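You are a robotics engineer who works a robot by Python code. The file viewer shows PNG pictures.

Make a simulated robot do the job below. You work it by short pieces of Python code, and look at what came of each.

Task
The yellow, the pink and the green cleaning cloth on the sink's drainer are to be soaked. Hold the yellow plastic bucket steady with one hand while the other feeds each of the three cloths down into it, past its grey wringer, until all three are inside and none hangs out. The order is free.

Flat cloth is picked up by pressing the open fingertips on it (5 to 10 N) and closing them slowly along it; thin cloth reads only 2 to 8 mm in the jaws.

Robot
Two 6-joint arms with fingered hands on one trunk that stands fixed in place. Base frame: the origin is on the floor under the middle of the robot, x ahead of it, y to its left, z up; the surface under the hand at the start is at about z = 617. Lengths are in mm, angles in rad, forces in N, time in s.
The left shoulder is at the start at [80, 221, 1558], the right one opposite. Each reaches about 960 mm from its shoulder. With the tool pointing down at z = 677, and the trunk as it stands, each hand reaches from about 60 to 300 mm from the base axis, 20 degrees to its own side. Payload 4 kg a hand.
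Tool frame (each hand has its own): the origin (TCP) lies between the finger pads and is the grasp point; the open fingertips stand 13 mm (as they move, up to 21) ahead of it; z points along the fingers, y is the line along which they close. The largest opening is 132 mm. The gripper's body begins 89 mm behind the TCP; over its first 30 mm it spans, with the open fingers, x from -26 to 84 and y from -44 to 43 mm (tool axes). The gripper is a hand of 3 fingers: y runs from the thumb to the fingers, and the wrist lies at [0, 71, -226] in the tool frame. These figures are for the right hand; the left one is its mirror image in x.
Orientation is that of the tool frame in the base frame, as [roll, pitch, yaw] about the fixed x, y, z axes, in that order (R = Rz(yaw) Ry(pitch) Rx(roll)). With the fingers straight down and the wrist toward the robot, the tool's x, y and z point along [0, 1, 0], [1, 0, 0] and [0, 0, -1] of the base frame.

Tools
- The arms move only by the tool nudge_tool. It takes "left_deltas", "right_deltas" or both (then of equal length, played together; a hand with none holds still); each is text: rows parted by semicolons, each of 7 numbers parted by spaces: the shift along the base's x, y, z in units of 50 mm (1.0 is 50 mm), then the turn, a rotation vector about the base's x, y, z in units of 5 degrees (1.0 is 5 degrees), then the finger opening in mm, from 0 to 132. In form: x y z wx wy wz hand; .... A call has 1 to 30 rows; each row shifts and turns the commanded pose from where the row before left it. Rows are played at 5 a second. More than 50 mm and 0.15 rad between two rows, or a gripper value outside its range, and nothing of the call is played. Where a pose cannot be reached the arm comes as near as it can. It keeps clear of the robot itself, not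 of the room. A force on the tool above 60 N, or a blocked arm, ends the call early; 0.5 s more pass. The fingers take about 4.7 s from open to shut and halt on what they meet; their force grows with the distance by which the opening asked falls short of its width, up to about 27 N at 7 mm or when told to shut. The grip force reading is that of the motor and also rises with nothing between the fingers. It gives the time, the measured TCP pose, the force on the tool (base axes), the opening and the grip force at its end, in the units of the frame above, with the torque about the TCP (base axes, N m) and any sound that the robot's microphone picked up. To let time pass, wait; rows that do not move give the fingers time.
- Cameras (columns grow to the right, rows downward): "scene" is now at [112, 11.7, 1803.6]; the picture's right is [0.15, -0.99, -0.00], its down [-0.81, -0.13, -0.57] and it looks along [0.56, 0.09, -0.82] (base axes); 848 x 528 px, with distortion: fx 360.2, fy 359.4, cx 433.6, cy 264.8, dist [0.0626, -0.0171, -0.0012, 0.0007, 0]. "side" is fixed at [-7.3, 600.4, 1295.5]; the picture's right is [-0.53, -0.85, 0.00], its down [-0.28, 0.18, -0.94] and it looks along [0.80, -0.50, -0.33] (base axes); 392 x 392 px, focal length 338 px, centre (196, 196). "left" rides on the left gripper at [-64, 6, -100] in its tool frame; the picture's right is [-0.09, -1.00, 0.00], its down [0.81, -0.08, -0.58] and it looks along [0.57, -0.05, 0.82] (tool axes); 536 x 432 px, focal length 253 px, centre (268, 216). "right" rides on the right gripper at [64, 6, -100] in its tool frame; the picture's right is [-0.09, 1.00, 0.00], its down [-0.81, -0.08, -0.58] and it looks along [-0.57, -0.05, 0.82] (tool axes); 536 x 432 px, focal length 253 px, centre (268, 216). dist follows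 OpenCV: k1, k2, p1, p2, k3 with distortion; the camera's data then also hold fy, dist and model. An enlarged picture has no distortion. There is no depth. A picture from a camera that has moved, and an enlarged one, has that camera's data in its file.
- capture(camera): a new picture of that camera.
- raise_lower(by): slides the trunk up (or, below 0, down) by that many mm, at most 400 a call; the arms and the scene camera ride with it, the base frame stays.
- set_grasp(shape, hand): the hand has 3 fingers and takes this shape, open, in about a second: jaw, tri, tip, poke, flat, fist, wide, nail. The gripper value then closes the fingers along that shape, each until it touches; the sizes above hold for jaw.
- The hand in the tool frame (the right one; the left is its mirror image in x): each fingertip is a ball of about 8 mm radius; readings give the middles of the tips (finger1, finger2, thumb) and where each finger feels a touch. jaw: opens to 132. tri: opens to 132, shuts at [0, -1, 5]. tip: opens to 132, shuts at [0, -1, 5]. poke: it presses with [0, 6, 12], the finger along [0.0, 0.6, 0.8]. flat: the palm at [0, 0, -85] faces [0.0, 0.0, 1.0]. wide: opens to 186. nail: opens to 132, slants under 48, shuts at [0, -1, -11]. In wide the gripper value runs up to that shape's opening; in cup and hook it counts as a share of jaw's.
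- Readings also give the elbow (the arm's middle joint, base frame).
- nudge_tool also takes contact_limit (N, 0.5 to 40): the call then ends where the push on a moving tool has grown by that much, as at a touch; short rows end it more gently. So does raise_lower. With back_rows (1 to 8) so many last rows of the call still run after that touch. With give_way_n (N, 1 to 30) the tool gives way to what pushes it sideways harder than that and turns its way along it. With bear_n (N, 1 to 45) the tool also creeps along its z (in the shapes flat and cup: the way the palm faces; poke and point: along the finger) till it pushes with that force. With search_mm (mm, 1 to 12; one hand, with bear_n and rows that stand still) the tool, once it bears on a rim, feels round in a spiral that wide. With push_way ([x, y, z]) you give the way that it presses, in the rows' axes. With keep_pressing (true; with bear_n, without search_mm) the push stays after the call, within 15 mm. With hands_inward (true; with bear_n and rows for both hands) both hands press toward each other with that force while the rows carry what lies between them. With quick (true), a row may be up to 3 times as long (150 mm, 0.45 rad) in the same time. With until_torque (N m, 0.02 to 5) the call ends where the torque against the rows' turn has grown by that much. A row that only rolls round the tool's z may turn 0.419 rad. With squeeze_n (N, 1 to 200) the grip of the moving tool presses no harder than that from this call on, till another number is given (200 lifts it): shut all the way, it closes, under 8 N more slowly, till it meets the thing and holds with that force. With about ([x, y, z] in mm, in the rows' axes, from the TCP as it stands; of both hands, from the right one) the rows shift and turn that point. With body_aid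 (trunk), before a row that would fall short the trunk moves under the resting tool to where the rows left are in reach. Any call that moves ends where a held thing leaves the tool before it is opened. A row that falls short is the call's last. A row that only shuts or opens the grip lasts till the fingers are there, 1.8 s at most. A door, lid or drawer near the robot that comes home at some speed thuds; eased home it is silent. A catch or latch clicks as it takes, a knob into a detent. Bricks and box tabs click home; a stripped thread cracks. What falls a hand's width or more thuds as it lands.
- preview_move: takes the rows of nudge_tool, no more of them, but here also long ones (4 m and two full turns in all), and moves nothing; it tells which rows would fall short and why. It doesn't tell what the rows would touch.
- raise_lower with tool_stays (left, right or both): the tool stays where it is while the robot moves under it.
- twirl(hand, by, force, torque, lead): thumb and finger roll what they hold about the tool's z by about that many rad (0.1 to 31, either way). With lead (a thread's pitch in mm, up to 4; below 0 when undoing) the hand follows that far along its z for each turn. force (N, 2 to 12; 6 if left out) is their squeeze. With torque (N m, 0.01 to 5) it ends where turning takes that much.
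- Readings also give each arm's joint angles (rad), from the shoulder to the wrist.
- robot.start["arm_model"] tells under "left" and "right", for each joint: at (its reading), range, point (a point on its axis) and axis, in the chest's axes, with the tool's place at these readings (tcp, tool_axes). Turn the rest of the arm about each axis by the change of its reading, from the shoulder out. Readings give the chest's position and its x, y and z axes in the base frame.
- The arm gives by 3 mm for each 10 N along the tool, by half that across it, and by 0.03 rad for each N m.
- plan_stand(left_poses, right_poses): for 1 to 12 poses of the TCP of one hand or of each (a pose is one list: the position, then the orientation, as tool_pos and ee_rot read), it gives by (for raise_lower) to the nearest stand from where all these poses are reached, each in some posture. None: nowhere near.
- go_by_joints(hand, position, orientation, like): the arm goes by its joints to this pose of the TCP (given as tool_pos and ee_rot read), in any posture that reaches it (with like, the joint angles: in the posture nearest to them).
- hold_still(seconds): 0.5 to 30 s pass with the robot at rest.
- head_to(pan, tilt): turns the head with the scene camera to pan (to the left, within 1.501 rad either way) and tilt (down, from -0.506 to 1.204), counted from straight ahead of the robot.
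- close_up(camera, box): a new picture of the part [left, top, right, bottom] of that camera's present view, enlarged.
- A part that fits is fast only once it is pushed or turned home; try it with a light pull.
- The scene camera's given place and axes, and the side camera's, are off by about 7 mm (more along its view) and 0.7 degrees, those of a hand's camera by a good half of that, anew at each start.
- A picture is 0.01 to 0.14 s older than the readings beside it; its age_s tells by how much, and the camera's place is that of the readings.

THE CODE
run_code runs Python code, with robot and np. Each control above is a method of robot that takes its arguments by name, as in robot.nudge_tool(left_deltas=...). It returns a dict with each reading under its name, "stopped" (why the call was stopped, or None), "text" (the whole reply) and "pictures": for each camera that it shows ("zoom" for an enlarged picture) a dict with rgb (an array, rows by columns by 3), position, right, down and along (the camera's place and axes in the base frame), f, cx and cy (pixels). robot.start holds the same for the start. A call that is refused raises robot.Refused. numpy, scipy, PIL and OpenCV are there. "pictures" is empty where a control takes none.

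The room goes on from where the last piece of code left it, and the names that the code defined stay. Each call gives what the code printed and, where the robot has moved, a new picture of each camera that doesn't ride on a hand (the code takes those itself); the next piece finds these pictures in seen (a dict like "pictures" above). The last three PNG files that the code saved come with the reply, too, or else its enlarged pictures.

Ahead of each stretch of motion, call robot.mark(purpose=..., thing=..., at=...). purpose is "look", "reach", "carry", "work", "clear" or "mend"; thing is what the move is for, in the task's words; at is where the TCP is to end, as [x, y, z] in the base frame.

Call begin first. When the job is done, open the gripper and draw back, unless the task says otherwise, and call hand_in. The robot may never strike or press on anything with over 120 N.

Request:
begin()

```text
The code runs in /workdir/runs/start0.
t: 0.0
left_tool_pos: [599.7, 221.8, 942.3]
left_ee_rot: [-3.139, -0.001, 1.57]
left_wrist_force: [0.0, -0.1, 0.0]
left_moment: [-0.01, 0.01, -0.02]
left_width: 131.8
left_gripper_force: 0.0
left_shape: jaw
left_fingertips: [[-12.5, 73.4, 5.7], [11.6, 74.6, 5.2], [0.2, -74.9, 4.0]]
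left_joint angles: [0.0, 0.677, 0.0, 0.648, 0.0, -2.019, 0.0]
left_elbow: [345.6, 221.1, 1289.7]
right_tool_pos: [600.5, -222.4, 942.1]
right_ee_rot: [-3.141, 0.0, 1.57]
right_wrist_force: [0.4, -0.3, 0.0]
right_moment: [-0.02, -0.01, -0.01]
right_width: 131.9
right_gripper_force: 0.2
right_shape: jaw
right_fingertips: [[11.7, 75.0, 4.5], [-12.6, 74.2, 5.5], [0.4, -75.1, 4.3]]
right_joint angles: [0.0, 0.675, 0.0, 0.651, 0.0, -2.023, 0.0]
right_elbow: [341.1, -223.5, 1288.7]
trunk travel left (down, up): [-811.0, 29.0]
chest position: [4.6, -1.0, 1558.9]
chest axes: [[1.0, 0.0, -0.0036], [0.0, 1.0, 0.0], [0.0036, 0.0, 1.0]]
head pan, tilt: [0.154, 0.965]
at 0 s; pictures: scene, side
```

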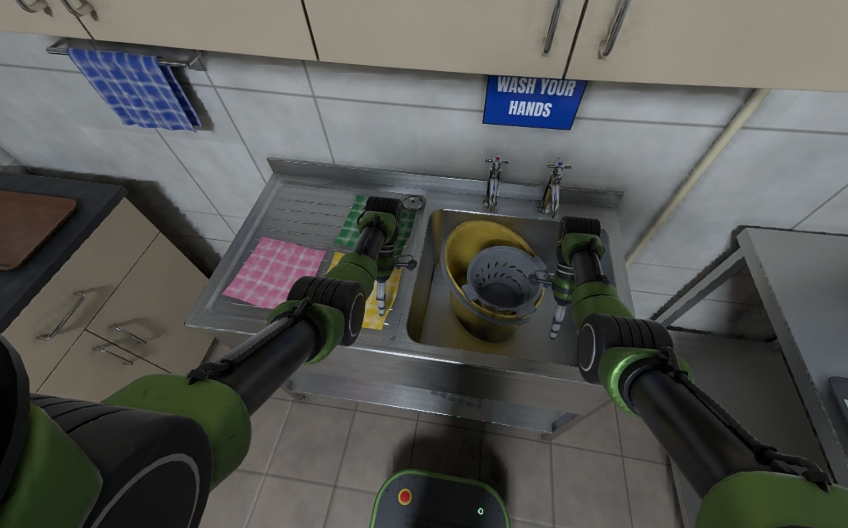

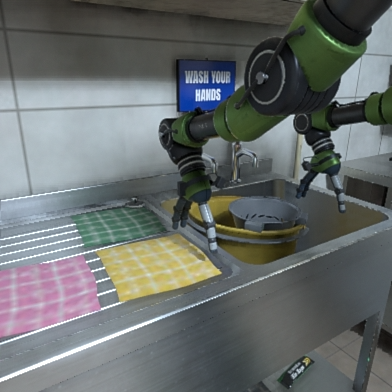

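```python
from PIL import Image
import cv2, json
def save(p,name): Image.fromarray(p['rgb']).save(name)
print(robot.start.keys())
for k,v in robot.start['pictures'].items(): print(k,{a:b for a,b in v.items() if a!='rgb'})
print(robot.start['arm_model'])
z1=robot.close_up(camera='scene',box=[400,180,620,370])['pictures']['zoom']
z2=robot.close_up(camera='side',box=[170,150,350,300])['pictures']['zoom']
z3=robot.close_up(camera='scene',box=[180,150,440,370])['pictures']['zoom']
for z in (z1,z2,z3): print({a:b for a,b in z.items() if a!='rgb'},z['rgb'].shape)
save(z1,'a.png');save(z2,'b.png');save(z3,'c.png')
```

```text
dict_keys(['stopped', 'text', 't', 'left_tool_pos', 'left_ee_rot', 'left_wrist_force', 'left_moment', 'left_width', 'left_gripper_force', 'left_shape', 'left_fingertips', 'left_joint angles', 'left_elbow', 'right_tool_pos', 'right_ee_rot', 'right_wrist_force', 'right_moment', 'right_width', 'right_gripper_force', 'right_shape', 'right_fingertips', 'right_joint angles', 'right_elbow', 'trunk travel left (down, up)', 'chest position', 'chest axes', 'head pan, tilt', 'pictures', 'arm_model'])
scene {'position': array([ 112. ,   11.7, 1803.6]), 'right': array([ 1.529e-01, -9.882e-01, -5.000e-04]), 'down': array([-0.8144, -0.1257, -0.5665]), 'along': array([ 0.5598,  0.0871, -0.8241]), 'f': 360.2, 'cx': 433.6, 'cy': 264.8, 'fy': 359.4, 'dist': array([ 0.0626, -0.0171, -0.0012,  0.0007,  0.    ]), 'model': 'radial', 'age_s': 0.048}
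right {'position': array([ 606.2, -157.6, 1041. ]), 'right': array([ 0.9958, -0.0915, -0.0026]), 'down': array([-0.0734, -0.815 ,  0.5748]), 'along': array([-0.0547, -0.5722, -0.8183]), 'f': 252.9, 'cx': 268.0, 'cy': 216.0, 'age_s': 0.029}
left {'position': array([ 606. ,  156.1, 1041.1]), 'right': array([-0.9957, -0.0924,  0.0012]), 'down': array([-0.0749,  0.8149,  0.5747]), 'along': array([-0.0539,  0.5722, -0.8183]), 'f': 252.9, 'cx': 268.0, 'cy': 216.0, 'age_s': 0.045}
side {'position': array([  -7.3,  600.4, 1295.5]), 'right': array([-0.5275, -0.8496,  0.    ]), 'down': array([-0.2832,  0.1758, -0.9428]), 'along': array([ 0.801 , -0.4973, -0.3333]), 'f': 338.5, 'cx': 196.0, 'cy': 196.0, 'age_s': 0.066}
{'left': {'at': [0.0, 0.67771, 0.0, 0.64664, 0.0, -2.02022, 0.0], 'range': [[-1.8675, 1.8675], [-1.15192, 2.16421], [0.0, 0.0], [0.03491, 2.56563], [-2.86234, 2.86234], [-2.00713, 2.00713], [-3.00197, 3.00197]], 'point': [[74.0, 220.8, 104.0], [74.4, 220.8, 0.4], [145.3, 220.8, -87.0], [340.0, 220.8, -267.0], [437.1, 220.8, -330.1], [662.9, 220.8, -386.0], [618.2, 220.8, -439.9]], 'axis': [[-0.0036, 0.0, 1.0], [0.0, -1.0, 0.0], [0.0, 0.0, 0.0], [0.0, -1.0, 0.0], [-0.9707, 0.0, 0.2404], [0.0, -1.0, 0.0], [0.6382, 0.0, 0.7698]], 'slides': [False, False, False, False, False, False, False], 'tcp': [593.5, 220.8, -612.1], 'tool_axes': [[0.0, 1.0, 0.0], [1.0, 0.0, 0.0059], [0.0059, 0.0, -1.0]]}, 'right': {'at': [0.0, 0.67632, 0.0, 0.65153, -0.00017, -2.02353, 0.0], 'range': [[-1.8675, 1.8675], [-1.15192, 2.16421], [0.0, 0.0], [0.03491, 2.56563], [-2.86234, 2.86234], [-2.00713, 2.00713], [-3.00197, 3.00197]], 'point': [[74.0, -220.8, 104.0], [74.4, -220.8, 0.4], [145.1, -220.8, -87.1], [339.7, -220.9, -267.3], [437.0, -220.9, -330.2], [662.9, -220.9, -385.3], [618.3, -220.9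, -439.2]], 'axis': [[0.0036, 0.0, -1.0], [-0.0001, -1.0, 0.0], [0.0, 0.0, 0.0], [-0.0001, -1.0, 0.0], [0.9715, -0.0001, -0.2371], [-0.0001, -1.0, 0.0001], [-0.6382, 0.0, -0.7699]], 'slides': [False, False, False, False, False, False, False], 'tcp': [593.6, -220.9, -611.3], 'tool_axes': [[0.0, 1.0, -0.0001], [1.0, 0.0, 0.006], [0.006, -0.0001, -1.0]]}}
{'position': array([ 112. ,   11.7, 1803.6]), 'right': array([ 1.529e-01, -9.882e-01, -5.000e-04]), 'down': array([-0.8144, -0.1257, -0.5665]), 'along': array([ 0.5598,  0.0871, -0.8241]), 'f': 1001.3, 'cx': 215.6, 'cy': 235.0, 'age_s': 0.048} (527, 848, 3)
{'position': array([  -7.3,  600.4, 1295.5]), 'right': array([-0.5275, -0.8496,  0.    ]), 'down': array([-0.2832,  0.1758, -0.9428]), 'along': array([ 0.801 , -0.4973, -0.3333]), 'f': 737.2, 'cx': 56.6, 'cy': 132.8, 'age_s': 0.066} (392, 392, 3)
{'position': array([ 112. ,   11.7, 1803.6]), 'right': array([ 1.529e-01, -9.882e-01, -5.000e-04]), 'down': array([-0.8144, -0.1257, -0.5665]), 'along': array([ 0.5598,  0.0871, -0.8241]), 'f': 865.5, 'cx': 713.6, 'cy': 274.4, 'age_s': 0.048} (527, 848, 3)
at 0 s; pictures: a.png, b.png, c.png
```

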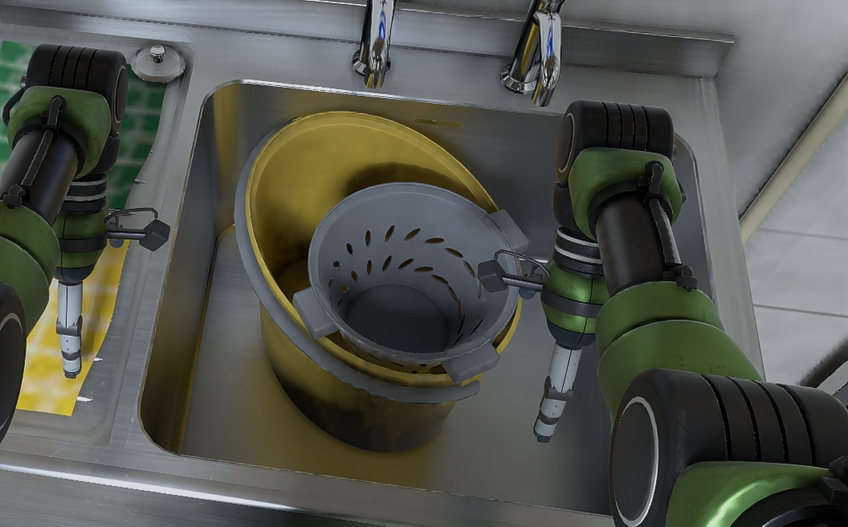

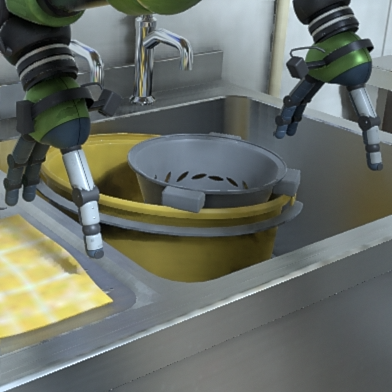

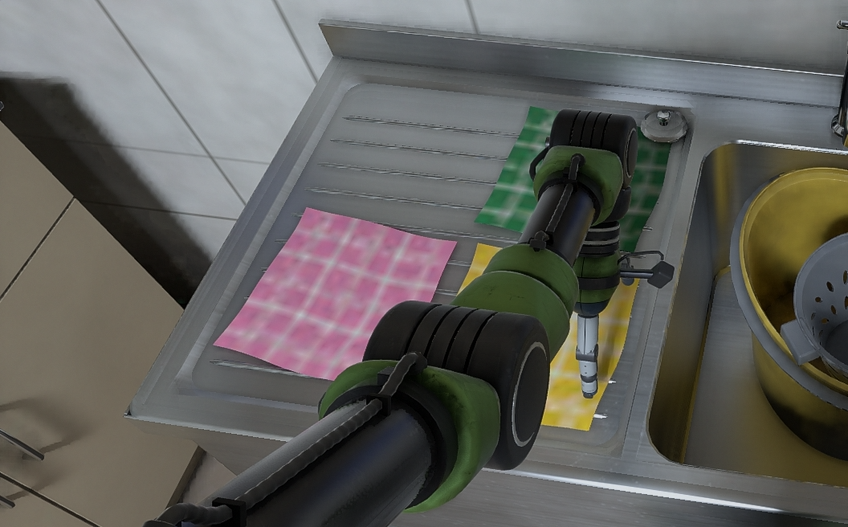

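```python
L0=robot.capture(camera='left')['pictures']['left']
R0=robot.capture(camera='right')['pictures']['right']
for z in (L0,R0): print({a:b for a,b in z.items() if a!='rgb'},z['rgb'].shape)
def save2(p,name,s=2): Image.fromarray(cv2.resize(p['rgb'],None,fx=s,fy=s,interpolation=cv2.INTER_CUBIC)).save(name)
save2(L0,'a.png');save2(R0,'b.png')
z4=robot.close_up(camera='side',box=[0,170,250,360])['pictures']['zoom'];save(z4,'c.png')
```

```text
{'position': array([ 606. ,  156.1, 1041.1]), 'right': array([-0.9957, -0.0924,  0.0012]), 'down': array([-0.0749,  0.8149,  0.5747]), 'along': array([-0.0539,  0.5722, -0.8183]), 'f': 252.9, 'cx': 268.0, 'cy': 216.0, 'age_s': 0.045} (432, 536, 3)
{'position': array([ 606.2, -157.6, 1041. ]), 'right': array([ 0.9958, -0.0915, -0.0026]), 'down': array([-0.0734, -0.815 ,  0.5748]), 'along': array([-0.0547, -0.5722, -0.8183]), 'f': 252.9, 'cx': 268.0, 'cy': 216.0, 'age_s': 0.029} (432, 536, 3)
at 0 s; pictures: a.png, b.png, c.png
```

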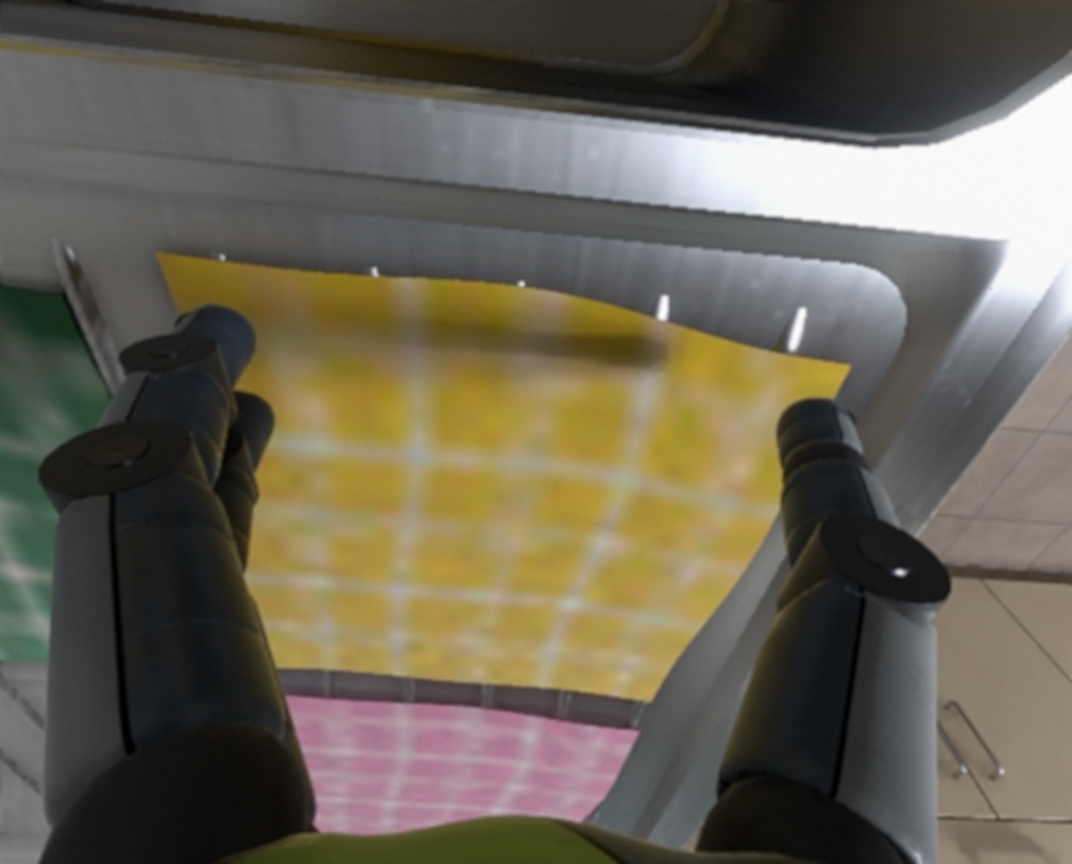

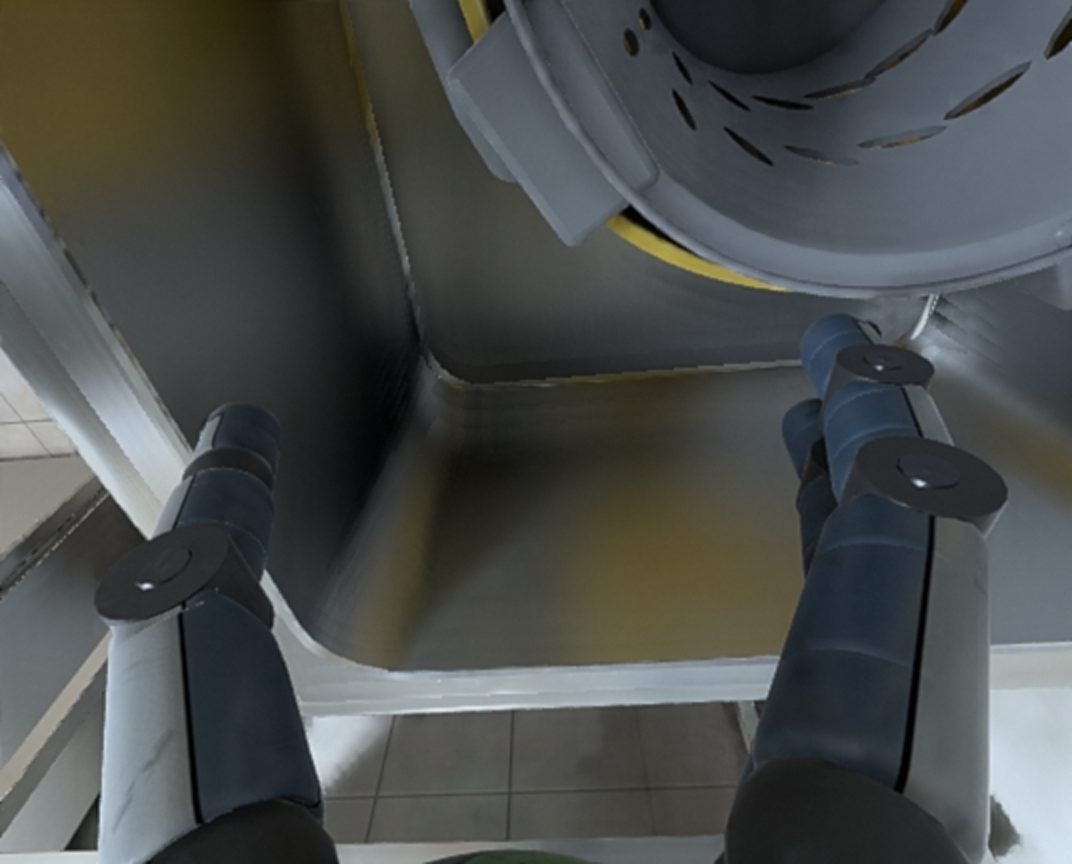

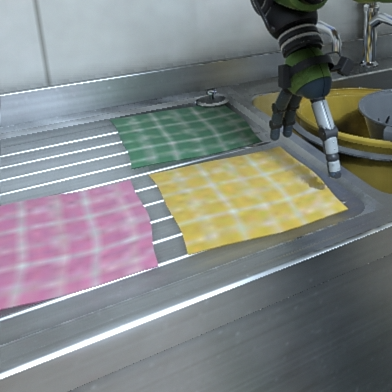

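```python
def ray(p,u,v):
    if 'dist' in p and p.get('dist') is not None:
        K=np.array([[p['f'],0,p['cx']],[0,p.get('fy',p['f']),p['cy']],[0,0,1]])
        x,y=cv2.undistortPoints(np.array([[[u,v]]],float),K,np.array(p['dist']))[0,0]
    else: x=(u-p['cx'])/p['f'];y=(v-p['cy'])/p['f']
    d=p['along']+x*p['right']+y*p['down']
    return np.array(p['position'],float),d/np.linalg.norm(d)
def onz(p,u,v,z):
    o,d=ray(p,u,v);return o+d*(z-o[2])/d[2]
def tri(*obs):
    A=np.zeros((3,3));b=np.zeros(3);rs=[]
    for p,u,v in obs:
        o,d=ray(p,u,v);M=np.eye(3)-np.outer(d,d);A+=M;b+=M@o;rs.append((o,M))
    X=np.linalg.solve(A,b)
    return X.round(1),[round(float(np.linalg.norm(M@(X-o))),1) for o,M in rs]
def proj(p,X):
    d=np.array(X,float)-p['position'];z=d@p['along']
    x=d@p['right']/z;y=d@p['down']/z
    if p.get('dist') is not None:
        k1,k2,p1,p2,k3=p['dist'];r2=x*x+y*y;s=1+k1*r2+k2*r2*r2
        x,y=x*s+2*p1*x*y+p2*(r2+2*x*x),y*s+p1*(r2+2*y*y)+2*p2*x*y
    return np.array([p['cx']+p['f']*x,p['cy']+p.get('fy',p['f'])*y])
print('yellow near right',tri((z3,589,430),(z4,347,209),(L0,851/2,366/2)), tri((z3,589,430),(z4,347,209)))
print('yellow far left',tri((z3,478,243),(z4,150,173)))
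print('yellow far right',tri((L0,157/2,253/2),(z4,279,147)))
print('yellow near left',tri((L0,652/2,701/2),(z4,189,254)))
print('pink far right',tri((z3,457,241),(z4,131,180)))
print('pink near right',tri((L0,638/2,730/2),(z4,158,266)))
print('green near left',tri((z3,475,222),(z4,134,168)))
print('green far left',tri((z3,530,106),(z4,112,119)))
print('plug',tri((z3,665,114),(z4,211,91)))
print('thumb L',tri((z1,72,372),(z2,95,251)), 'true', [599.7-75,221.8,938])
print('thumb R',tri((z1,543,436),(z2,375,164)),'true',[600.5-75,-222.4,938])
z5=robot.close_up(camera='scene',box=[430,205,570,345])['pictures']['zoom']
z6=robot.close_up(camera='side',box=[215,175,315,275])['pictures']['zoom']
z7=robot.close_up(camera='side',box=[155,165,255,265])['pictures']['zoom']
save2(z5,'a.png',1.5);save2(z6,'b.png',2);save2(z7,'c.png',2)
```

```text
yellow near right (array([498.5, 219.4, 895.4]), [5.2, 2.6, 3.0]) (array([500.3, 217.4, 892.4]), [3.5, 3.5])
yellow far left (array([732.1, 421.3, 899.2]), [3.9, 3.9])
yellow far right (array([710.6, 208.2, 897.5]), [3.5, 3.5])
yellow near left (array([515.7, 439. , 896.4]), [2.9, 2.9])
pink far right (array([732.9, 450.6, 895.7]), [3.4, 3.4])
pink near right (array([515.4, 476.7, 894.8]), [2.8, 2.8])
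green near left (array([766.5, 436.8, 896.6]), [3.7, 3.7])
green far left (array([984. , 421.5, 899.2]), [3.0, 3.0])
plug (array([981.2, 219.2, 917.9]), [4.1, 4.1])
thumb L (array([527. , 218.6, 935.5]), [4.8, 4.8]) true [524.7, 221.8, 938]
thumb R (array([ 530.5, -228.9,  933.8]), [4.7, 4.7]) true [525.5, -222.4, 938]
at 0 s; pictures: a.png, b.png, c.png
```

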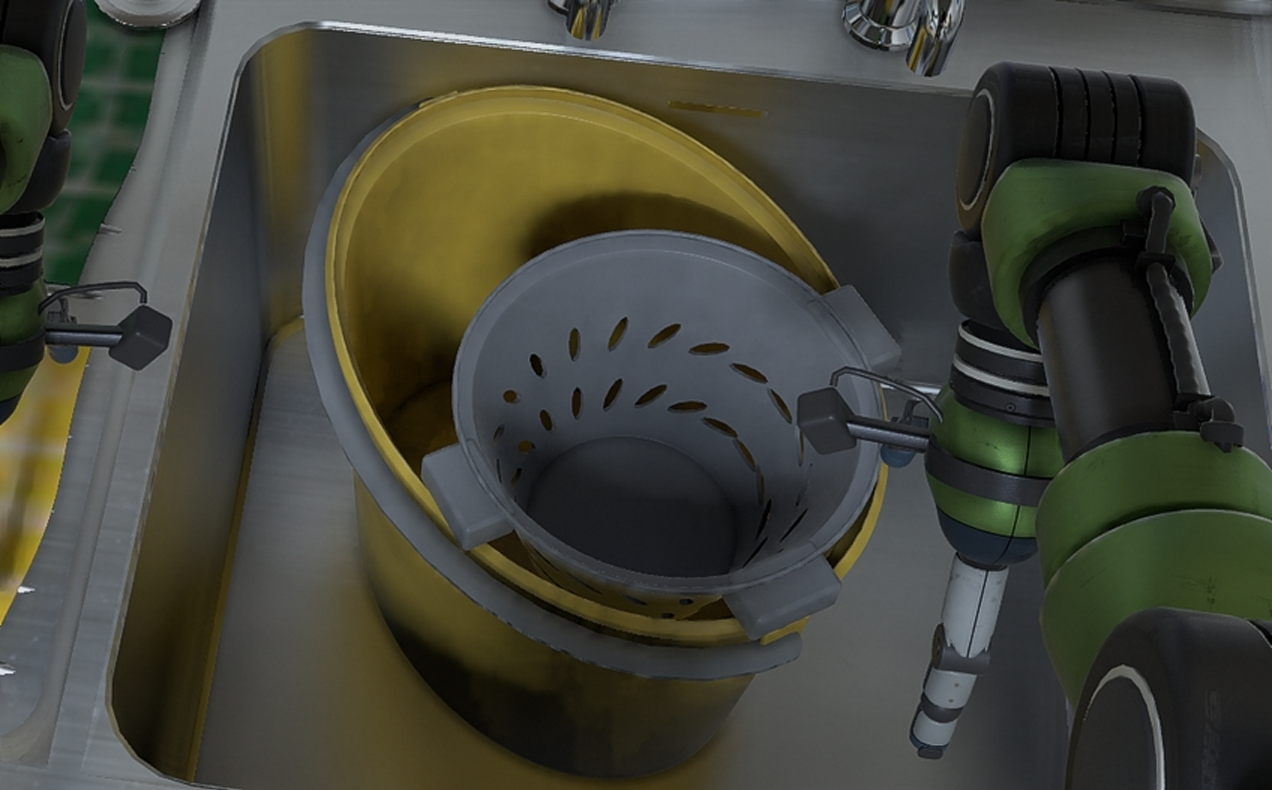

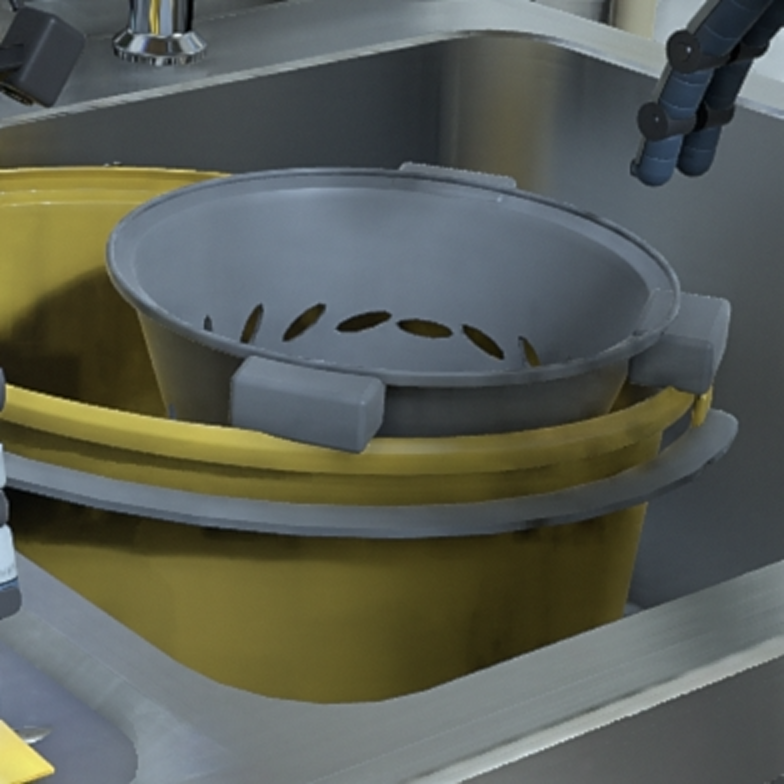

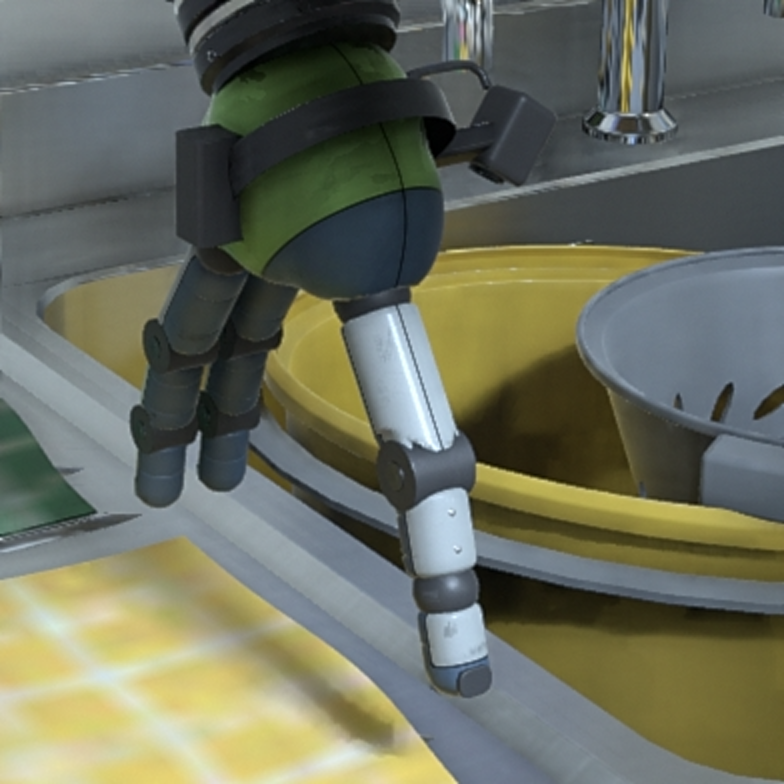

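```python
from scipy.optimize import least_squares
W5=np.array([(640,229),(540,257),(480,310),(452,390),(470,470),(530,545),(600,580),(670,592),(760,580),(840,535),(880,460),(870,370),(800,280),(720,240)])/1.5
W6=np.array([(106,250),(130,210),(230,175),(330,168),(520,190),(620,225),(680,290),(640,345),(540,372),(420,380),(230,350),(140,302)])/2
WR=np.array([(505,0),(540,85),(630,205),(720,268),(830,297),(950,292),(1050,262)])/2
def res(q):
    r=[]
    for p,P in ((z5,W5),(z6,W6),(R0,WR)):
        for u,v in P:
            X=onz(p,u,v,q[2]);r.append(np.hypot(X[0]-q[0],X[1]-q[1])-q[3])
    return r
s=least_squares(res,[680,-80,900,95]);print(s.x,np.round(s.fun,1))
for p,P in ((z5,W5),(z6,W6),(R0,WR)):
  for z in (880,890,900):
    XY=np.array([onz(p,u,v,z)[:2] for u,v in P])
    q=least_squares(lambda q:np.hypot(*(XY-q[:2]).T)-q[2],[680,-80,95]);print(z,q.x.round(1),np.abs(q.fun).max().round(1))
B5=np.array([(520,85),(430,102),(370,145),(333,220),(326,290),(345,380),(400,470),(500,570),(600,618),(700,636),(870,540),(887,470),(835,280),(770,195),(700,142),(610,98)])/1.5
B6=np.array([(0,168),(100,165),(200,171),(0,392),(100,415),(200,432),(400,446),(500,442),(600,426),(680,400)])/2
B7=np.array([(450,247),(560,243),(680,250),(268,370),(300,420),(370,452),(500,482),(650,510),(780,527)])/2
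for z in (865,870,875,880):
    XY=np.array([onz(z5,u,v,z)[:2] for u,v in B5]).astype(np.float32)
    print(z,cv2.fitEllipse(XY))
    XY=np.array([onz(z6,u,v,z)[:2] for u,v in B6]+[onz(z7,u,v,z)[:2] for u,v in B7]).astype(np.float32)
    print('   side',cv2.fitEllipse(XY))
print('clip left near corner',tri((z5,463/1.5,532/1.5),(z6,362/2,402/2)))
print('clip left far corner',tri((z5,423/1.5,458/1.5),(z6,234/2,378/2)))
print('clip end',tri((z5,840/1.5,585/1.5),(z6,728/2,300/2),(R0,572/2,245/2)))
print('clip end2',tri((z5,752/1.5,622/1.5),(z6,714/2,342/2),(R0,450/2,78/2)))
print('tap R spout',tri((z1,541,103),(z2,186,68)))
print('tap L spout',tri((z1,374,85),(z2,98,84)))
print('tap R base',tri((z1,520,78),(z2,143,98)))
```

```text
[ 714.41996146 -105.13487444  905.15630287  113.54172498] [-0.4 -4.2 -5.1 -3.9 -2.3  0.8  0.3 -0.8 -1.4  0.6  1.   0.8  1.4  0.8
  3.   5.   4.4  1.1 -3.3 -4.3 -5.9 -3.9 -3.3  0.5  3.3  1.1  6.7  7.1
  5.5  3.7  0.5 -2.6 -6.1]
880 [ 731.  -110.8  115.8] 2.8
890 [ 724.3 -109.5  114.6] 2.7
900 [ 717.6 -108.2  113.3] 2.7
880 [ 764.6 -147.   120.5] 2.7
890 [ 746.  -129.   117.6] 2.6
900 [ 727.4 -111.   114.7] 2.5
880 [ 719.2 -100.8  126.6] 0.4
890 [ 712.2 -104.4  118.7] 0.4
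900 [ 705.2 -107.9  110.8] 0.4
865 ((780.003173828125, -73.98480224609375), (287.6305236816406, 385.8586730957031), 121.96419525146484)
   side ((808.9423217773438, -92.36656188964844), (294.7725524902344, 408.1161193847656), 124.7663803100586)
870 ((776.4446411132812, -73.5283432006836), (286.0982666015625, 383.8031311035156), 121.96419525146484)
   side ((799.462158203125, -84.32048034667969), (291.34893798828125, 403.3760681152344), 124.76638793945312)
875 ((772.8861694335938, -73.0718994140625), (284.5660400390625, 381.7476501464844), 121.96419525146484)
   side ((789.9819946289062, -76.27442169189453), (287.92535400390625, 398.6360778808594), 124.76638793945312)
880 ((769.32763671875, -72.61544799804688), (283.0338134765625, 379.692138671875), 121.9642105102539)
   side ((780.5018310546875, -68.22834014892578), (284.501708984375, 393.89605712890625), 124.7663803100586)
clip left near corner (array([625.3,  -8.7, 901. ]), [2.9, 2.9])
clip left far corner (array([665.8,  16.1, 900.7]), [3.0, 3.0])
clip end (array([ 617.2, -193.5,  905.1]), [3.8, 6.1, 5.3])
clip end2 (array([ 590.9, -153.7,  905.7]), [0.9, 4.8, 4.5])
tap R spout (array([ 902. , -224.9,  982.2]), [3.9, 3.9])
tap L spout (array([900.4, -42.5, 981.8]), [3.3, 3.3])
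tap R base (array([1015.5, -224.8,  901.1]), [2.5, 2.5])
at 0 s; pictures: none, as the robot has not moved
```

```python
S0=robot.start['pictures']['scene'];D0=robot.start['pictures']['side']
print('sign BL',tri((S0,482,123),(D0,180,112)))
def onx(p,u,v,x):
    o,d=ray(p,u,v);return o+d*(x-o[0])/d[0]
for uv in ((75,0),(180,14),(285,28)): print(onx(D0,*uv,1060))
for z in (1430,1450,1470): print([onz(S0,u,v,z).round() for u,v in ((318,60),(565,79))])
z8=robot.close_up(camera='scene',box=[460,140,590,230])['pictures']['zoom']
z9=robot.close_up(camera='side',box=[185,120,275,210])['pictures']['zoom']
save2(z8,'a.png',1.5);save2(z9,'b.png',2);save2(D0,'c.png',2.5)
```

```text
sign BL (array([1039. ,   16.4, 1180. ]), [0.7, 0.7])
[1060.          327.08889664 1492.21033063]
[1060.           -1.51163036 1484.92508949]
[1060.         -473.64012239 1474.45776022]
[array([ 820.,  355., 1430.]), array([ 824., -128., 1430.])]
[array([ 782.,  336., 1450.]), array([ 786., -121., 1450.])]
[array([ 745.,  318., 1470.]), array([ 748., -113., 1470.])]
at 0 s; pictures: a.png, b.png, c.png
```

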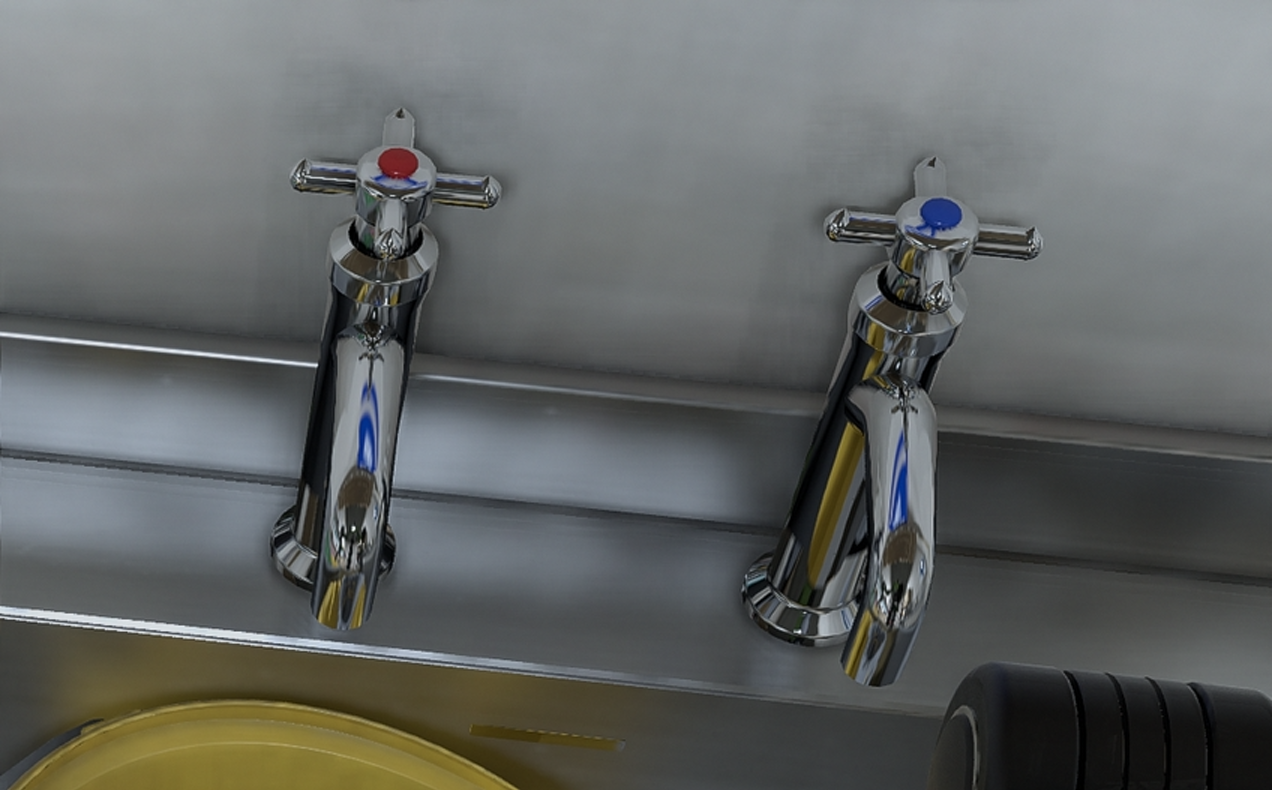

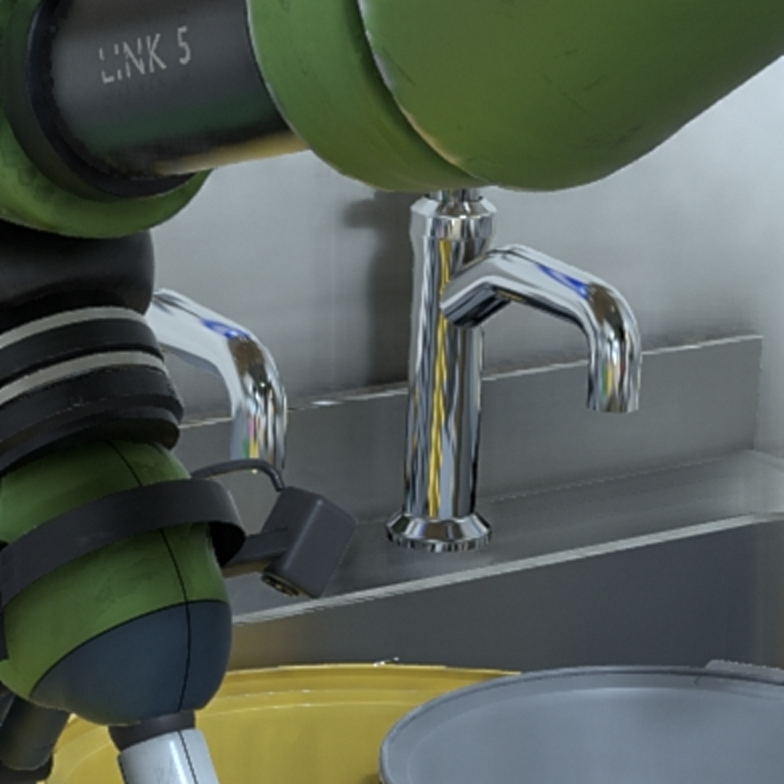

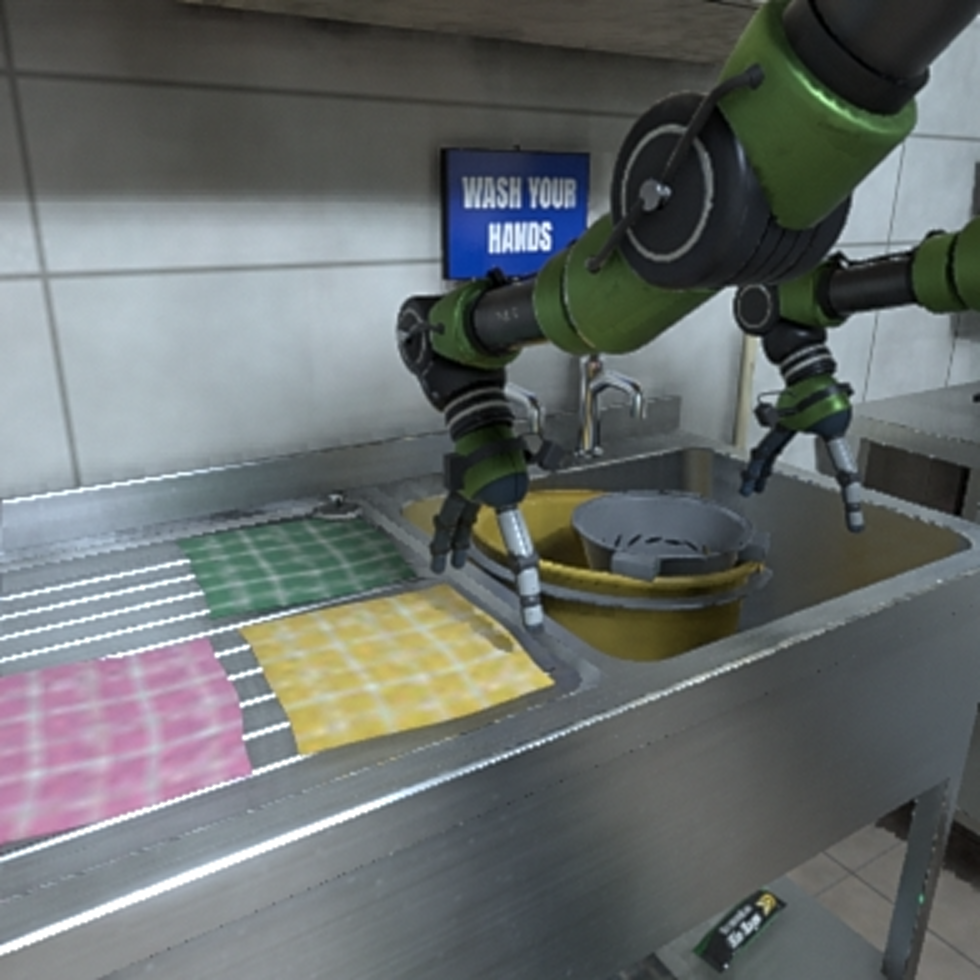

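```python
from scipy.spatial.transform import Rotation as Rot
camid={}
for p in (S0,z1,z3,z5,z8): camid[id(p)]=0
for p in (D0,z2,z4,z6,z7,z9): camid[id(p)]=1
camid[id(L0)]=2;camid[id(R0)]=3
def adj(p,c):
    q=dict(p);A=np.array([p['right'],p['down'],p['along']]).T
    B=A@Rot.from_rotvec(c[3:6]).as_matrix()
    q['position']=p['position']+A@c[:3];q['right'],q['down'],q['along']=B.T
    return q
pts=[[(z3,589,430),(z4,347,209),(L0,851/2,366/2),(z6,52/2,775/2)],
[(z3,478,243),(z4,150,173)],[(L0,157/2,253/2),(z4,279,147),(z7,186/2,537/2)],[(L0,652/2,701/2),(z4,189,254)],
[(z3,457,241),(z4,131,180)],[(L0,638/2,730/2),(z4,158,266)],[(z3,475,222),(z4,134,168)],[(z3,530,106),(z4,112,119)],[(z3,665,114),(z4,211,91)],
[(z5,463/1.5,532/1.5),(z6,362/2,402/2)],[(z5,423/1.5,458/1.5),(z6,234/2,378/2)],
[(z5,840/1.5,585/1.5),(z6,728/2,300/2),(R0,572/2,245/2)],[(z5,752/1.5,622/1.5),(z6,714/2,342/2),(R0,450/2,78/2)],
[(z8,868/1.5,665/1.5),(z9,613/2,406/2)]]
st=robot.start
def tipw(st,h,i): return np.array(st[h+'_tool_pos'])+Rot.from_euler('xyz',st[h+'_ee_rot']).apply(st[h+'_fingertips'][i])
known=[(tipw(st,'left',0),(z7,222/2,468/2)),(tipw(st,'left',1),(z7,159/2,483/2)),(tipw(st,'left',2),(z7,457/2,667/2)),
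(tipw(st,'right',0),(z6,653/2,167/2)),(tipw(st,'right',1),(z6,695/2,158/2)),(tipw(st,'right',2),(z5,930/1.5,735/1.5)),(tipw(st,'right',0),(z5,898/1.5,450/1.5)),(tipw(st,'left',0),(z5,62/1.5,347/1.5)),(tipw(st,'left',2),(z1,72,368))]
def res(x):
    C=x[:24].reshape(4,6);P=x[24:24+3*len(pts)].reshape(-1,3);w=x[-10:-6];b=x[-6:];r=[]
    for X,obs in zip(P,pts):
        for p,u,v in obs:
            q=adj(p,C[camid[id(p)]]);o,d=ray(q,u,v);r+=list(np.cross(X-o,d)/1.2)
    for X,(p,u,v) in known:
        q=adj(p,C[camid[id(p)]]);o,d=ray(q,u,v);r+=list(np.cross(X-o,d)/1.5)
    for p,PP in ((z5,W5),(z6,W6),(R0,WR)):
        q=adj(p,C[camid[id(p)]])
        for u,v in PP:
            X=onz(q,u,v,w[2]);r.append((np.hypot(X[0]-w[0],X[1]-w[1])-w[3])/2)
    for p,PP in ((z5,B5),(z6,B6),(z7,B7)):
        q=adj(p,C[camid[id(p)]])
        for u,v in PP:
            X=onz(q,u,v,b[2])[:2]-b[:2];c,s_=np.cos(b[5]),np.sin(b[5])
            r.append((np.hypot((X[0]*c+X[1]*s_)/b[3],(-X[0]*s_+X[1]*c)/b[4])-1)*165/(2 if p is z5 else 5))
    for i in range(4):
        k=1 if i<2 else .55
        r+=list(C[i,:3]/(6*k))+list(C[i,3:]/(0.009*k))
    return np.array(r)
x0=np.r_[np.zeros(24),np.concatenate([tri(*o)[0] for o in pts]),[714,-105,905,113],[768,-70,882,190,142,.56]]
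s=least_squares(res,x0);CAL=s.x[:24].reshape(4,6);np.set_printoptions(suppress=True,precision=3,linewidth=150)
print(CAL);print(s.x[24:-10].reshape(-1,3).round(1));WRI=s.x[-10:-6];BUC=s.x[-6:];print(WRI,BUC,np.sqrt(np.mean(s.fun**2)))
def topview(p,z,x0,x1,y0,y1,sc=2,grid=50):
    xs=np.arange(x1,x0,-1/sc);ys=np.arange(y1,y0,-1/sc)
    Y,X=np.meshgrid(ys,xs);d=np.stack([X,Y,np.full_like(X,z)],-1)-p['position']
    zz=d@p['along'];u=p['cx']+p['f']*(d@p['right'])/zz;v=p['cy']+p['f']*(d@p['down'])/zz
    im=cv2.remap(p['rgb'],u.astype(np.float32),v.astype(np.float32),cv2.INTER_CUBIC)
    for x in range(int(np.ceil(x0/grid))*grid,x1,grid):
        r=int((x1-x)*sc);cv2.line(im,(0,r),(im.shape[1],r),(0,200,255),1);cv2.putText(im,str(x),(2,r-2),0,.45,(255,255,255),1)
    for y in range(int(np.ceil(y0/grid))*grid,y1,grid):
        c=int((y1-y)*sc);cv2.line(im,(c,0),(c,im.shape[0]),(0,200,255),1);cv2.putText(im,str(y),(c+2,12),0,.45,(255,255,255),1)
    return im
im=topview(adj(z1,CAL[0]),BUC[2],540,1000,-320,180)
cv2.circle(im,(int((180-WRI[1])*2),int((1000-WRI[0])*2)),int(WRI[3]*2),(255,0,0),1)
Image.fromarray(im).save('a.png')
Image.fromarray(topview(adj(z3,CAL[0]),898,420,1060,120,780,1.5)).save('b.png')
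Image.fromarray(topview(adj(z4,CAL[1]),898,420,1060,120,780,1.5)).save('c.png')
```

```text
[[-1.999 -2.178  3.414 -0.005 -0.004  0.004]
 [ 0.414  1.123  0.387 -0.002  0.005 -0.004]
 [ 0.857 -0.63  -4.627 -0.     0.001 -0.   ]
 [ 1.476 -2.504 -6.075  0.001  0.001  0.001]]
[[ 493.7  220.4  895.3]
 [ 724.2  421.5  901. ]
 [ 710.2  204.5  895.8]
 [ 512.2  437.9  896.6]
 [ 725.1  450.5  897.6]
 [ 512.   475.4  895.2]
 [ 758.4  436.9  898.3]
 [ 973.9  421.1  900. ]
 [ 970.1  220.6  918.9]
 [ 616.6   -4.   904.2]
 [ 656.8   20.5  903.7]
 [ 614.5 -190.1  903.8]
 [ 587.9 -149.5  904.7]
 [ 892.  -218.1  983.2]]
[ 708.325 -100.687  905.56   111.929] [761.977 -65.579 882.804 187.984 140.018   0.573] 0.5005521646259918
at 0 s; pictures: a.png, b.png, c.png
```

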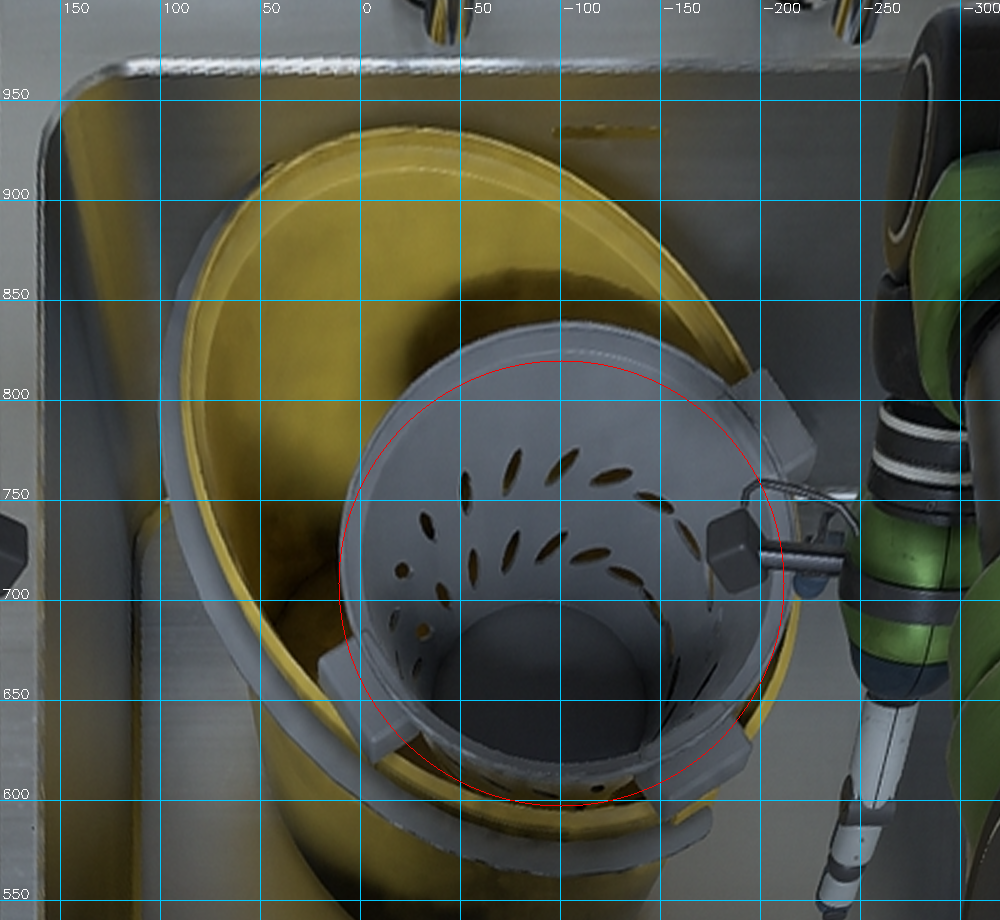

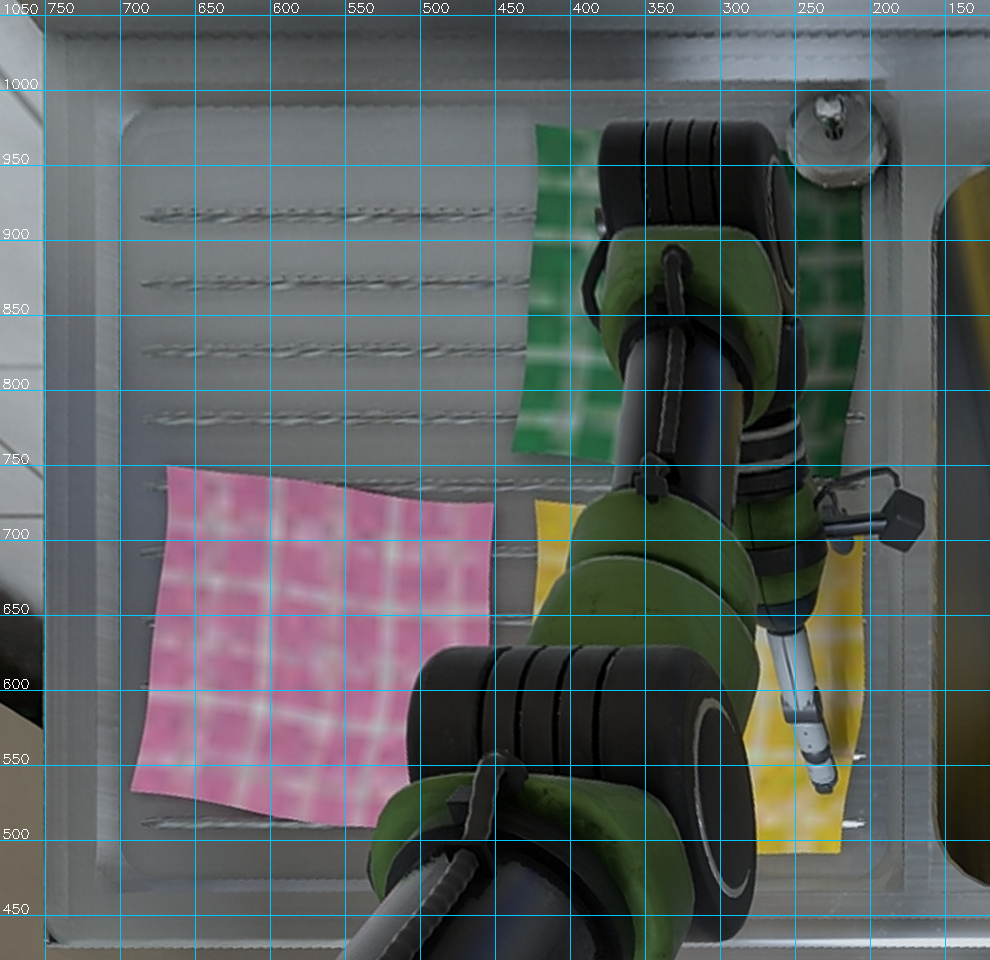

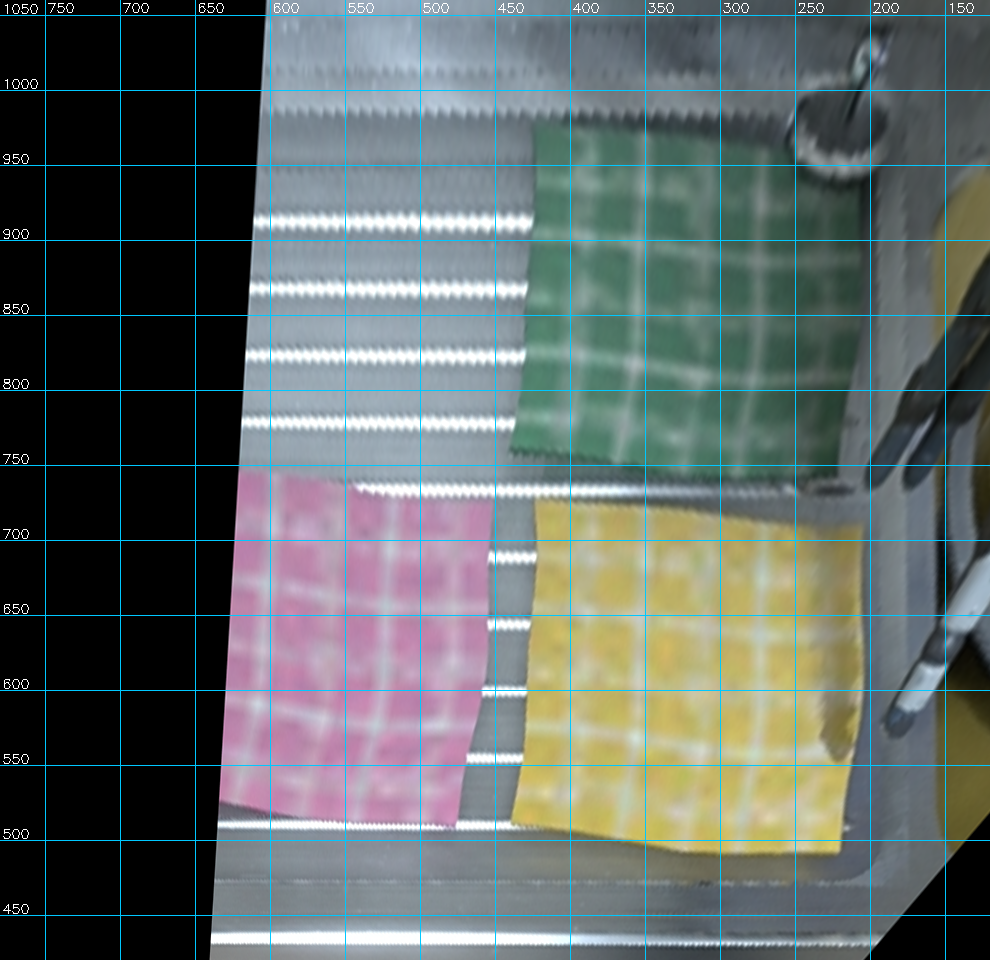

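```python
za=robot.close_up(camera='scene',box=[380,180,450,230])['pictures']['zoom']
zb=robot.close_up(camera='side',box=[105,180,170,245])['pictures']['zoom']
zc=robot.close_up(camera='left',box=[280,100,480,240])['pictures']['zoom']
save(za,'a.png');save2(zb,'b.png',2);save2(zc,'c.png',1.6)
```

```text
at 0 s; pictures: a.png, b.png, c.png
```

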